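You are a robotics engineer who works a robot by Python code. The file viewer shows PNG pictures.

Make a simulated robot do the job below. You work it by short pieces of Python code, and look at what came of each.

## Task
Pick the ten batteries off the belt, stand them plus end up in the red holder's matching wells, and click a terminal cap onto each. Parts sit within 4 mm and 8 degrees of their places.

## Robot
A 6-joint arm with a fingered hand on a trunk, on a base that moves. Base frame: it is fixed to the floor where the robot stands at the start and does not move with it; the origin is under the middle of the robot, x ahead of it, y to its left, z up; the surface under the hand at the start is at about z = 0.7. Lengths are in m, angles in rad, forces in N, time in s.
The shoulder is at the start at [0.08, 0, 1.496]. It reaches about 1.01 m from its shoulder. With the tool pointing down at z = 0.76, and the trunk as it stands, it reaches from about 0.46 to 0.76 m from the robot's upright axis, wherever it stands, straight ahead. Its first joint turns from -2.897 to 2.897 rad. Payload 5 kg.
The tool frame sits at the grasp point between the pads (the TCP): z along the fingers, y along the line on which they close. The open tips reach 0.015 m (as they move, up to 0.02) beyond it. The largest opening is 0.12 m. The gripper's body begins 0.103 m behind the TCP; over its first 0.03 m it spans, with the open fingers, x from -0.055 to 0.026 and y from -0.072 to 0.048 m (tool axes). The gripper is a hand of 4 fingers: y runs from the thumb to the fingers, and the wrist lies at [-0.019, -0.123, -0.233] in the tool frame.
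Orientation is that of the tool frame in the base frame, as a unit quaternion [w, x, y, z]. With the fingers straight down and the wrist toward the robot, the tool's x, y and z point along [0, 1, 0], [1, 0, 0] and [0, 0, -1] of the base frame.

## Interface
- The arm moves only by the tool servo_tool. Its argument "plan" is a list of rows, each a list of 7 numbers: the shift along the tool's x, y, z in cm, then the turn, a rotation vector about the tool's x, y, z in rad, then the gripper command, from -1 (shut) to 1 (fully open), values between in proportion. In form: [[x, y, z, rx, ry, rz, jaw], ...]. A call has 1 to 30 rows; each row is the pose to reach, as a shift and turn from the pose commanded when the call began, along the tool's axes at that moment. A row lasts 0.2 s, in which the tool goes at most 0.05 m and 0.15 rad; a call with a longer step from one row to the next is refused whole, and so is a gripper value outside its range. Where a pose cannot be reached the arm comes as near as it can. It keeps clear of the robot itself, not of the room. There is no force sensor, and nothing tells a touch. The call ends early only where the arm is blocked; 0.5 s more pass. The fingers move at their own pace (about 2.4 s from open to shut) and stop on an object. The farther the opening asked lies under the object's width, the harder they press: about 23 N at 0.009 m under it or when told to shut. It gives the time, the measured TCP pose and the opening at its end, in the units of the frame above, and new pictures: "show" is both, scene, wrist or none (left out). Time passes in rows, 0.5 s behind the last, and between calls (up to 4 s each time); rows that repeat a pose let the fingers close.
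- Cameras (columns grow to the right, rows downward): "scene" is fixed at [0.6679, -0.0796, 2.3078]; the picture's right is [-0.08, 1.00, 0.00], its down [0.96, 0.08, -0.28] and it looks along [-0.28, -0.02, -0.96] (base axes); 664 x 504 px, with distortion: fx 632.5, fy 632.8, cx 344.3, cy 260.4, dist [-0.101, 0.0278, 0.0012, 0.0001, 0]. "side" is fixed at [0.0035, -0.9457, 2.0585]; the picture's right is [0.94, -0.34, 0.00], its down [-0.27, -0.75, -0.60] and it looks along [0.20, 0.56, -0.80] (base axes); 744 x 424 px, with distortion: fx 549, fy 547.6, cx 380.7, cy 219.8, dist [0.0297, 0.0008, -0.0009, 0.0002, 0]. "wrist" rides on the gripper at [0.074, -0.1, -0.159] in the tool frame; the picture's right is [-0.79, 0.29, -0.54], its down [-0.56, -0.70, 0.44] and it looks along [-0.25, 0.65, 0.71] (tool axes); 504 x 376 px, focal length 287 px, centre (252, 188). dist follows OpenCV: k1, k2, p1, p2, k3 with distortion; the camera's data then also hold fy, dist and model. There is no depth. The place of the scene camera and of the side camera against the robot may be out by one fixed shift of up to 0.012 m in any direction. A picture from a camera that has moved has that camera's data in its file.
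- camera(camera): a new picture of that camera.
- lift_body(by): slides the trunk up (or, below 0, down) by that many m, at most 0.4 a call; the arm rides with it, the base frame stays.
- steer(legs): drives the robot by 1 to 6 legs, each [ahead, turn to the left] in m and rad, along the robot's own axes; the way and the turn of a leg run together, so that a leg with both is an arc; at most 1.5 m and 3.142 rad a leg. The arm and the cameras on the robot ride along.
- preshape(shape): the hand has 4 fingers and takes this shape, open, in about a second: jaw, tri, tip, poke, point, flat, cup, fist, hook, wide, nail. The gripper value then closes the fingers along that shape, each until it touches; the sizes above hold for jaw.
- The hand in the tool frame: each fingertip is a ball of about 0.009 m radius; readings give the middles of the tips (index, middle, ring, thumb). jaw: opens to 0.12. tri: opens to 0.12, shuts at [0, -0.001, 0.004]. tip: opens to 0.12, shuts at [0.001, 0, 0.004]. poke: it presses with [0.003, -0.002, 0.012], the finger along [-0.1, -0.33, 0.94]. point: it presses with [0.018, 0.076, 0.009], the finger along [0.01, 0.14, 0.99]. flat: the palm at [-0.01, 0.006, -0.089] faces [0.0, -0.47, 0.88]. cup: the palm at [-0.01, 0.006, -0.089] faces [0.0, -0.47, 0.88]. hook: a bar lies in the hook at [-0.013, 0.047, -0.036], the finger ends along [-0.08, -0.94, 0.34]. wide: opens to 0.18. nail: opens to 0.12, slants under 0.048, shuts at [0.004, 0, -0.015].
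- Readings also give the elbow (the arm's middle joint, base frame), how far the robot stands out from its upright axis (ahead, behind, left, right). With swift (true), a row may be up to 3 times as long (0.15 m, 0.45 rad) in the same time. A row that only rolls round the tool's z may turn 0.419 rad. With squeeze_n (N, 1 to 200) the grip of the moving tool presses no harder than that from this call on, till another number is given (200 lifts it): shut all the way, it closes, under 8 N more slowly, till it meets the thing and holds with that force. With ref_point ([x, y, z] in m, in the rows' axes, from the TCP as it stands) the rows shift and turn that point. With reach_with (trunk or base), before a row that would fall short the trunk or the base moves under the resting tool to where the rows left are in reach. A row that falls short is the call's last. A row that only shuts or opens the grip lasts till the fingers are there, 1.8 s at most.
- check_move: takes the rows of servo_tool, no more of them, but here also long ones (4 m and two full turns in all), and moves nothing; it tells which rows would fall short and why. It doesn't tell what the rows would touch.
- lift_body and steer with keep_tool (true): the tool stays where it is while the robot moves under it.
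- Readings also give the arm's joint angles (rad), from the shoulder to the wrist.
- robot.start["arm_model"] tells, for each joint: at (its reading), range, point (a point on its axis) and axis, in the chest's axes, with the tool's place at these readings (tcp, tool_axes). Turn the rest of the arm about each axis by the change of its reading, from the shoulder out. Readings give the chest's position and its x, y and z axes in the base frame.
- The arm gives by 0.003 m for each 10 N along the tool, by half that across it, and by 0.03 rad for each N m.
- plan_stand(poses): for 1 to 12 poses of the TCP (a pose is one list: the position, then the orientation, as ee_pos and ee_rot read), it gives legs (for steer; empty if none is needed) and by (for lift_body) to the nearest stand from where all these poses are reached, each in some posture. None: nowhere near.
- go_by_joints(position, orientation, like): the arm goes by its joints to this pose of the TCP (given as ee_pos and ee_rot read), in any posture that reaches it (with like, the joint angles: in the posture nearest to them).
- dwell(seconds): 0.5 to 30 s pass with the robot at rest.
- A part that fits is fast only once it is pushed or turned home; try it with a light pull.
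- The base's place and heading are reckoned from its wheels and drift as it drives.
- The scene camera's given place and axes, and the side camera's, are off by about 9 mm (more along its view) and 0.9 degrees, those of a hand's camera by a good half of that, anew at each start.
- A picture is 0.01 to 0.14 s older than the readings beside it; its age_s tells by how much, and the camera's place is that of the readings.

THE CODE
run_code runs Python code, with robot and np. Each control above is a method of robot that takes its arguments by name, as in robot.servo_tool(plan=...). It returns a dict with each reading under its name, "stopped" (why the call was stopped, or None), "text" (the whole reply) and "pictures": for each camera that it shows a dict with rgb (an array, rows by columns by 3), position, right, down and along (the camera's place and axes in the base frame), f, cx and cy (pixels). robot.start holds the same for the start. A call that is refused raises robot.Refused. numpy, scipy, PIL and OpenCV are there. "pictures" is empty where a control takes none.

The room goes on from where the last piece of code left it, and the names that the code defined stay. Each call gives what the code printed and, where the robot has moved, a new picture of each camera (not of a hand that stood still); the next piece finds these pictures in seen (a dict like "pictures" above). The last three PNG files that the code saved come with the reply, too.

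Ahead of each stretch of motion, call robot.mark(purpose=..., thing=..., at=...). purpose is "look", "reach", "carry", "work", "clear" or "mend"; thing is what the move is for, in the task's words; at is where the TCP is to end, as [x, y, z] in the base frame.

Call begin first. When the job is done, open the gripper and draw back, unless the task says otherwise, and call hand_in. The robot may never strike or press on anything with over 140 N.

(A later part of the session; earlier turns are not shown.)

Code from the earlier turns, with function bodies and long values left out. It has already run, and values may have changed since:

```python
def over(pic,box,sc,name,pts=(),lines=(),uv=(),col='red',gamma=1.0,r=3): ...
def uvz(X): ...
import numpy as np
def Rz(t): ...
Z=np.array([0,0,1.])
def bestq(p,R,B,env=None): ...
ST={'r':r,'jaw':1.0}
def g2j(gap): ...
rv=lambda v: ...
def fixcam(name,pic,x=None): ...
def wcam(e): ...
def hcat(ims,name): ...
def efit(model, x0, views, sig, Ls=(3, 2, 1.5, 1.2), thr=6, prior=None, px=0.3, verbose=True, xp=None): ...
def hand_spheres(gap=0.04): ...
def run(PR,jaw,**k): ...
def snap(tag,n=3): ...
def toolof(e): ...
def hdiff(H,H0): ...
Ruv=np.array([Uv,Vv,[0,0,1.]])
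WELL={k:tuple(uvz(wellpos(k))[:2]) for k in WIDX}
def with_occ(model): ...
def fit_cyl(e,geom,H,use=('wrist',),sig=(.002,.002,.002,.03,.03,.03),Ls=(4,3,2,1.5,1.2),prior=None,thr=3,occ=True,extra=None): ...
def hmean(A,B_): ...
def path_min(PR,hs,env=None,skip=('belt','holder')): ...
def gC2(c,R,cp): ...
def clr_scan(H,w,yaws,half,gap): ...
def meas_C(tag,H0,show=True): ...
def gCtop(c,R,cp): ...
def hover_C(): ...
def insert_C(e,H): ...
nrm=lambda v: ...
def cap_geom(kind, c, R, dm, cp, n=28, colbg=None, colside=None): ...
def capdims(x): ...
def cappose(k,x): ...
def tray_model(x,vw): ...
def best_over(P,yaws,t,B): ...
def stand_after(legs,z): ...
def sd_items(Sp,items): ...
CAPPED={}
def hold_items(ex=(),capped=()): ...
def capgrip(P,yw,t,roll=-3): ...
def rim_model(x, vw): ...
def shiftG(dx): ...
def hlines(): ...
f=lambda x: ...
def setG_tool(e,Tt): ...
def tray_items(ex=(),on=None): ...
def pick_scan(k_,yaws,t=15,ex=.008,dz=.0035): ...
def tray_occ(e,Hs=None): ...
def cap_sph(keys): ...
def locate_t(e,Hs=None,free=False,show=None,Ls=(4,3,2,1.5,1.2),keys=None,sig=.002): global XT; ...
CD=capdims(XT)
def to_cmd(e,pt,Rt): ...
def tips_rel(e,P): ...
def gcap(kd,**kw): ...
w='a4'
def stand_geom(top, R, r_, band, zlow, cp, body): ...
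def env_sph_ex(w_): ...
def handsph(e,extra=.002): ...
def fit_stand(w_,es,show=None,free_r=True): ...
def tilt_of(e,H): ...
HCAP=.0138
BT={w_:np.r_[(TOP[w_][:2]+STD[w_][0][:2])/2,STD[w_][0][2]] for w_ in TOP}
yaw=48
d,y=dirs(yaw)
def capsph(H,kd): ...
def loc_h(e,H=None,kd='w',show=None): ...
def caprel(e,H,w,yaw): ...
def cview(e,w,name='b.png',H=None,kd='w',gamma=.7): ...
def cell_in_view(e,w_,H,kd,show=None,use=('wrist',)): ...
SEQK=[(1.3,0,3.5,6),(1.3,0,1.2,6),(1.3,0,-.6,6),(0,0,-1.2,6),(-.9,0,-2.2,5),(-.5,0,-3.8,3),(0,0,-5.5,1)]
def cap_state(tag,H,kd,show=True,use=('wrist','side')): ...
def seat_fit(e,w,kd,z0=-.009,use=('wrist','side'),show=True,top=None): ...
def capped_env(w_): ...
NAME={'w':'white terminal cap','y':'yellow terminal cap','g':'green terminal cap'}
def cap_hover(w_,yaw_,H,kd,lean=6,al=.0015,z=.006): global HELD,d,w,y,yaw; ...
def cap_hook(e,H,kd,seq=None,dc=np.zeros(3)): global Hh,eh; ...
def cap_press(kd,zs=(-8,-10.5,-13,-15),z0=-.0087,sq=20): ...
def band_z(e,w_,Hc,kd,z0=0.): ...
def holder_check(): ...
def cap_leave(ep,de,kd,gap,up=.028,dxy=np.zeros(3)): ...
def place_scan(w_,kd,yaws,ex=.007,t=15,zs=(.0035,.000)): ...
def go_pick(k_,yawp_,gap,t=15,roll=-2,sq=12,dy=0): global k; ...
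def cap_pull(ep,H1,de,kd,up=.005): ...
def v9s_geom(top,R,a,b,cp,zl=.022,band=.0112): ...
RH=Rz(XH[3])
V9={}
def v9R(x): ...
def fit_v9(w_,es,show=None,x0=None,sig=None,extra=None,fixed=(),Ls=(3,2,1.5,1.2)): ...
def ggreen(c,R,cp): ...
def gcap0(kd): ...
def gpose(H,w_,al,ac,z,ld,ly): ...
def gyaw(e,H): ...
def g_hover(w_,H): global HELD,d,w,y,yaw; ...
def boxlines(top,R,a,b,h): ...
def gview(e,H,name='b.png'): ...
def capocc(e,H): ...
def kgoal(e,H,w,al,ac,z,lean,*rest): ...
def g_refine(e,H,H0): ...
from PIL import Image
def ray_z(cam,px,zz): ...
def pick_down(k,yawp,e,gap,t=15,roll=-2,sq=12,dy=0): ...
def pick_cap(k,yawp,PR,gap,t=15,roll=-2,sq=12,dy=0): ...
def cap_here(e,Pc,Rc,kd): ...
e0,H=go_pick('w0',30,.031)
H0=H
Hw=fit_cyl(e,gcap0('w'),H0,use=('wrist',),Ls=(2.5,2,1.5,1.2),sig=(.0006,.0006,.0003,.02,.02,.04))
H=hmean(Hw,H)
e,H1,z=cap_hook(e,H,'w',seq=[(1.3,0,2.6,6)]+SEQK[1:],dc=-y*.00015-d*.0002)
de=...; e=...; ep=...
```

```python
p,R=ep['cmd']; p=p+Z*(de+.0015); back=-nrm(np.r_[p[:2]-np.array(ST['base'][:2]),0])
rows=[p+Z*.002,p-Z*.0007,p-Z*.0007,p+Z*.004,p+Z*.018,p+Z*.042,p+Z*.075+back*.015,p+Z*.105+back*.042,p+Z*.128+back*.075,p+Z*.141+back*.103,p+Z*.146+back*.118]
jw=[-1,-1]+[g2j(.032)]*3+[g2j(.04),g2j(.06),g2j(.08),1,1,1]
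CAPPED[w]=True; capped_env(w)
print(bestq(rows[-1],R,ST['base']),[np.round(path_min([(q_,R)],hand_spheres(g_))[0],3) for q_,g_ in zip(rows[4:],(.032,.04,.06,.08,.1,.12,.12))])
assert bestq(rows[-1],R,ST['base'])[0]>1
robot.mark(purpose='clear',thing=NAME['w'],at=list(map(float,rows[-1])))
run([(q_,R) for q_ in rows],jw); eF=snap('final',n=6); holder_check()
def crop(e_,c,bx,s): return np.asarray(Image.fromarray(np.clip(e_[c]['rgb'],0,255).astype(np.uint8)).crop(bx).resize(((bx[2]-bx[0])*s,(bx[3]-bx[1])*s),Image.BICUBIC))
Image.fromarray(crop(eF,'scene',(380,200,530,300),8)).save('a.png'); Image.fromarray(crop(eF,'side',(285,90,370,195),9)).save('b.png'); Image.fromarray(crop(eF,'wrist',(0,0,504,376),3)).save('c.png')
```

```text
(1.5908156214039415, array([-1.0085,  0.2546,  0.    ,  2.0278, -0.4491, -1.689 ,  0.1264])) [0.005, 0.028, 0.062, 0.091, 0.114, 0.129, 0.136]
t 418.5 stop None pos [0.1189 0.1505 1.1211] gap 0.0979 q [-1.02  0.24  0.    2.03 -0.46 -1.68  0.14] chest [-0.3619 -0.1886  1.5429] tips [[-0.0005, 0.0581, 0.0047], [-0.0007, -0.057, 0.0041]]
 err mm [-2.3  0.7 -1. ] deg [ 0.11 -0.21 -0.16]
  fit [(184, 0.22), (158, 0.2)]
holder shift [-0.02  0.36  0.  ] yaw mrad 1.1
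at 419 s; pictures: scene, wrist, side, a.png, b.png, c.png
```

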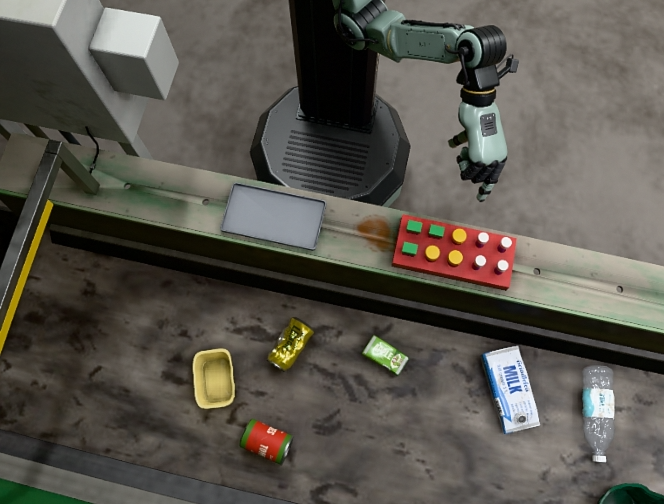

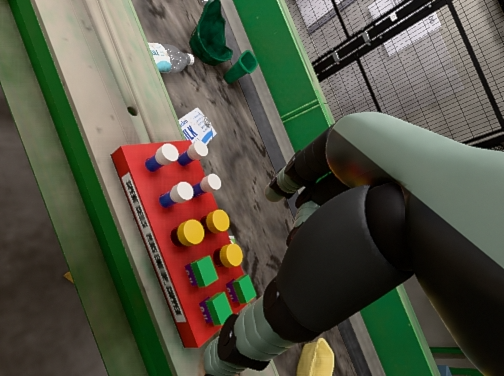

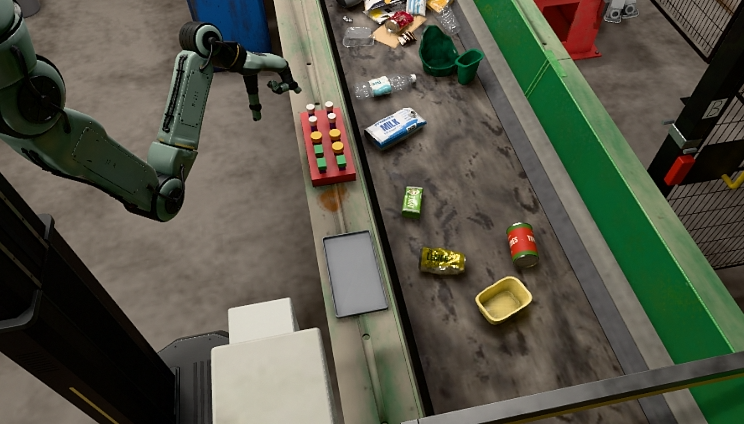

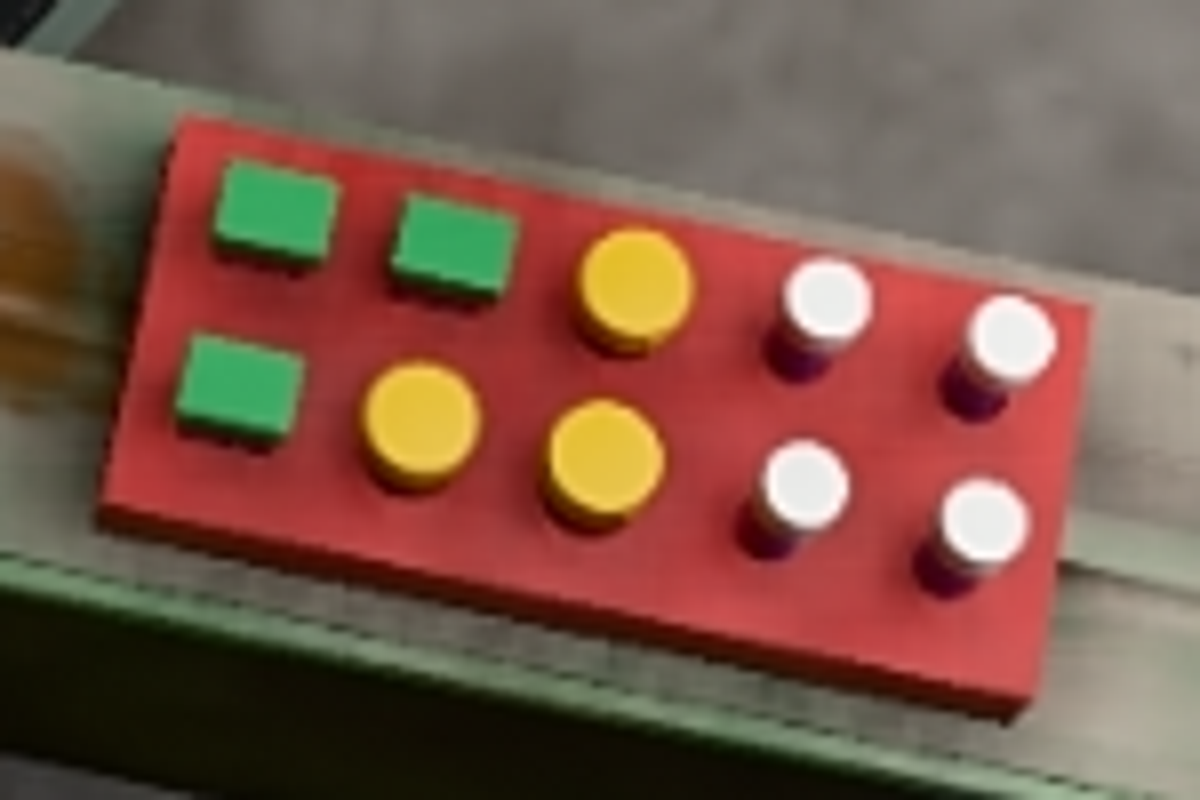

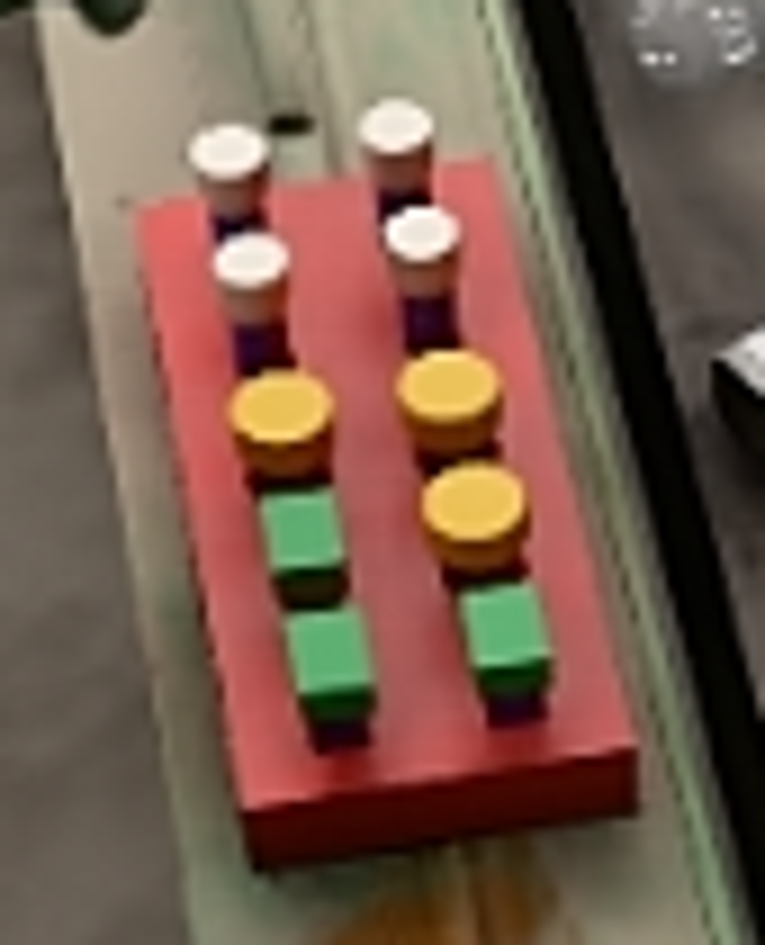

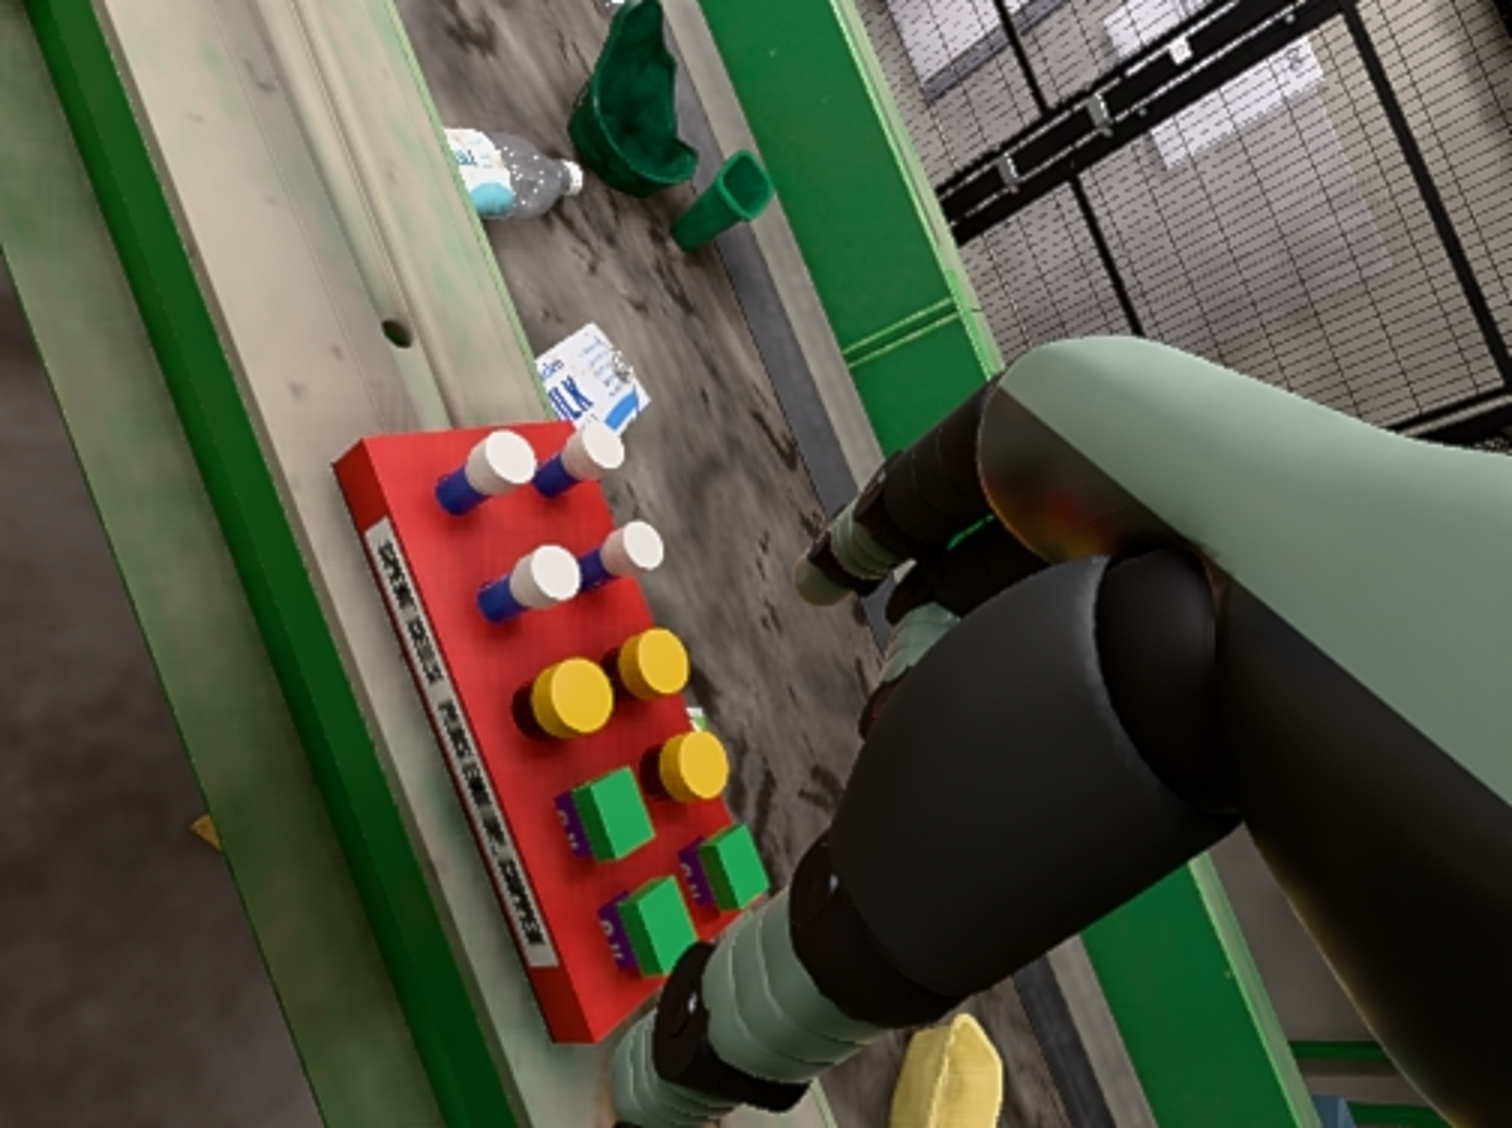

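```python
loc_h(eF)
S_=fixcam('scene',eF['scene']); D_=fixcam('side',eF['side']); KD={'a':'w','c':'y','r':'g'}
for w_ in sorted(BT):
    kd=KD[w_[0]]; X0=BT[w_]+Z*(HCAP-(.0083 if kd=='g' else .0087)); R0_=RH@Rz(V9[w_]) if kd=='g' else Ruv.T
    occ=np.r_[handsph(eF),env_sph_ex(w_)]
    vs=[dict(cam=wcam(eF),occ=occ,Lk=1),dict(cam=S_,occ=occ,Lk=.8),dict(cam=D_,occ=occ,Lk=.8)]
    m=with_occ(lambda x,vw:cap_geom(kd,x[:3],rv(x[3:6])@R0_,CD[kd],vw['cam']['position']))
    x=efit(m,np.r_[X0,0,0,0],vs,[.003,.003,.003,.06,.06,.08],Ls=(2.5,2,1.5,1.2),thr=5,verbose=False)
    q_=uvz(x[:3]); print(w_,'cap top - well mm',np.round(1000*(q_[:2]-np.array(WELL[w_])),1),'dz',round(1000*(x[2]-X0[2]),1),'tilt deg %.1f'%np.degrees(np.hypot(x[3],x[4])),'yaw %.1f'%np.degrees(x[5]+(V9[w_] if kd=='g' else 0)),[len(v['obs'][0]) for v in vs])
s0=robot.start['pictures']
Image.fromarray(np.hstack([s0['scene']['rgb'],np.clip(eF['scene']['rgb'],0,255)]).astype(np.uint8)).save('a.png')
Image.fromarray(np.hstack([s0['side']['rgb'],np.clip(eF['side']['rgb'],0,255)]).astype(np.uint8)).save('b.png')
```

```text
locate n 213 corr mm [-0.2  1.1 -0.6] [ 0.1 -0.1  0.3] sd [0.27 0.38 0.25] tool-cmd [-1.1  0.7 -1.2]
a1 cap top - well mm [-0.5 -0.1] dz -0.4 tilt deg 3.4 yaw -0.0 [35, 33, 37]
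a2 cap top - well mm [0.3 1.7] dz -0.5 tilt deg 2.2 yaw 0.0 [33, 31, 34]
a3 cap top - well mm [-0.4  0.1] dz -0.6 tilt deg 2.8 yaw -0.0 [34, 32, 39]
a4 cap top - well mm [-0.2 -0. ] dz -0.2 tilt deg 2.6 yaw 0.0 [35, 32, 36]
c1 cap top - well mm [-0.7 -0.4] dz -0.1 tilt deg 1.7 yaw -0.0 [40, 31, 36]
c2 cap top - well mm [1.  0.3] dz -0.1 tilt deg 2.7 yaw -0.1 [41, 35, 36]
c3 cap top - well mm [-0.6 -0.2] dz -0.4 tilt deg 1.8 yaw -0.0 [37, 34, 34]
r1 cap top - well mm [0.8 0.8] dz -0.2 tilt deg 2.7 yaw -0.6 [33, 30, 30]
r2 cap top - well mm [0.1 0.3] dz -0.1 tilt deg 3.2 yaw -0.7 [39, 30, 31]
r3 cap top - well mm [-0.2 -0.2] dz -0.2 tilt deg 2.6 yaw -1.1 [30, 23, 30]
at 419 s; pictures: a.png, b.png
```

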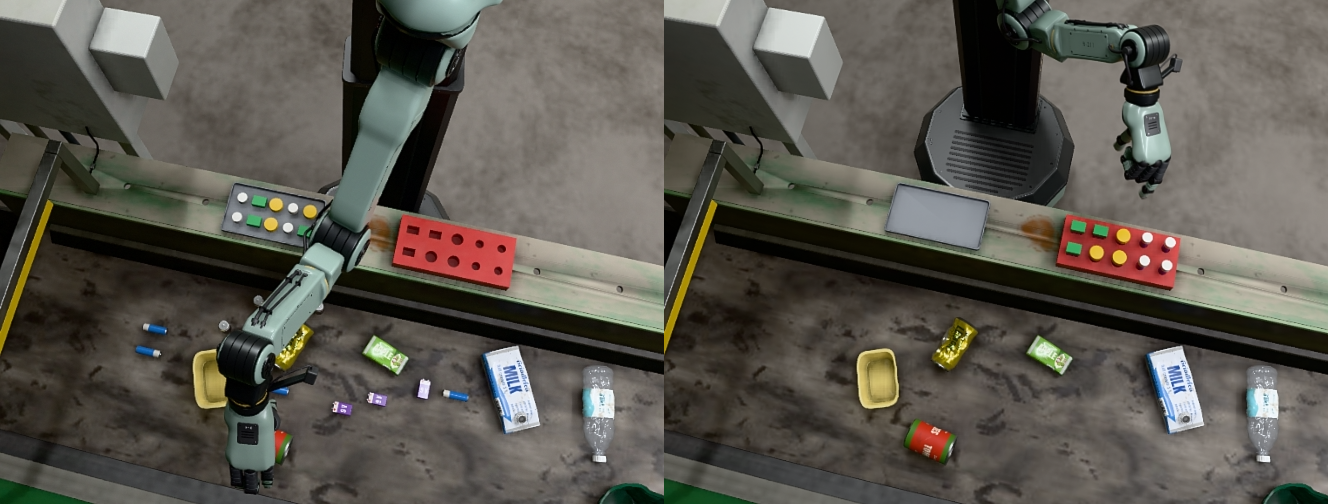

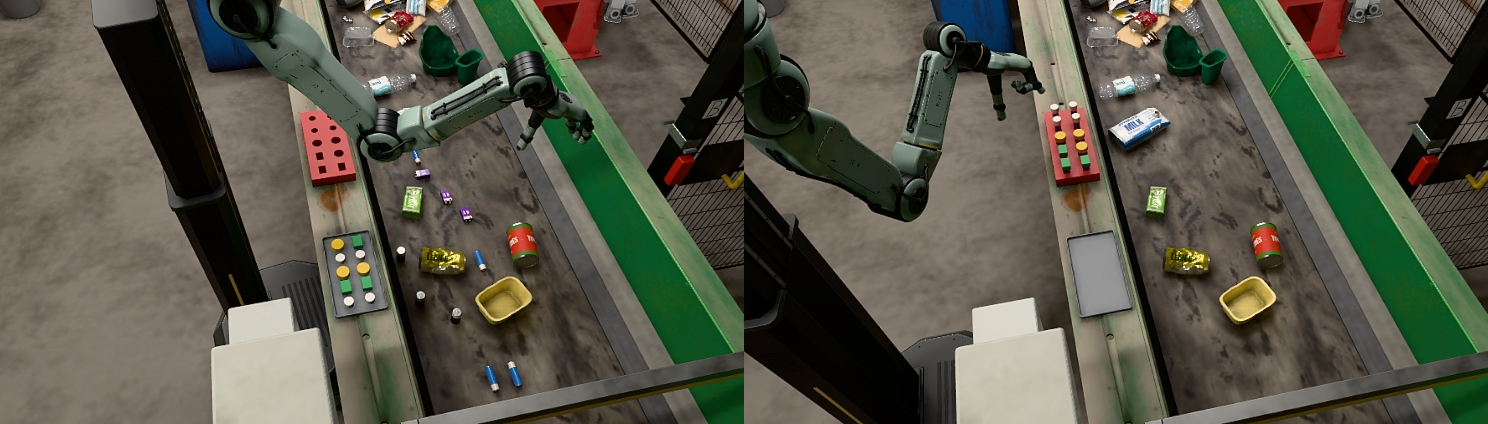

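Request:
hand_in()

```text
Handed in.
```

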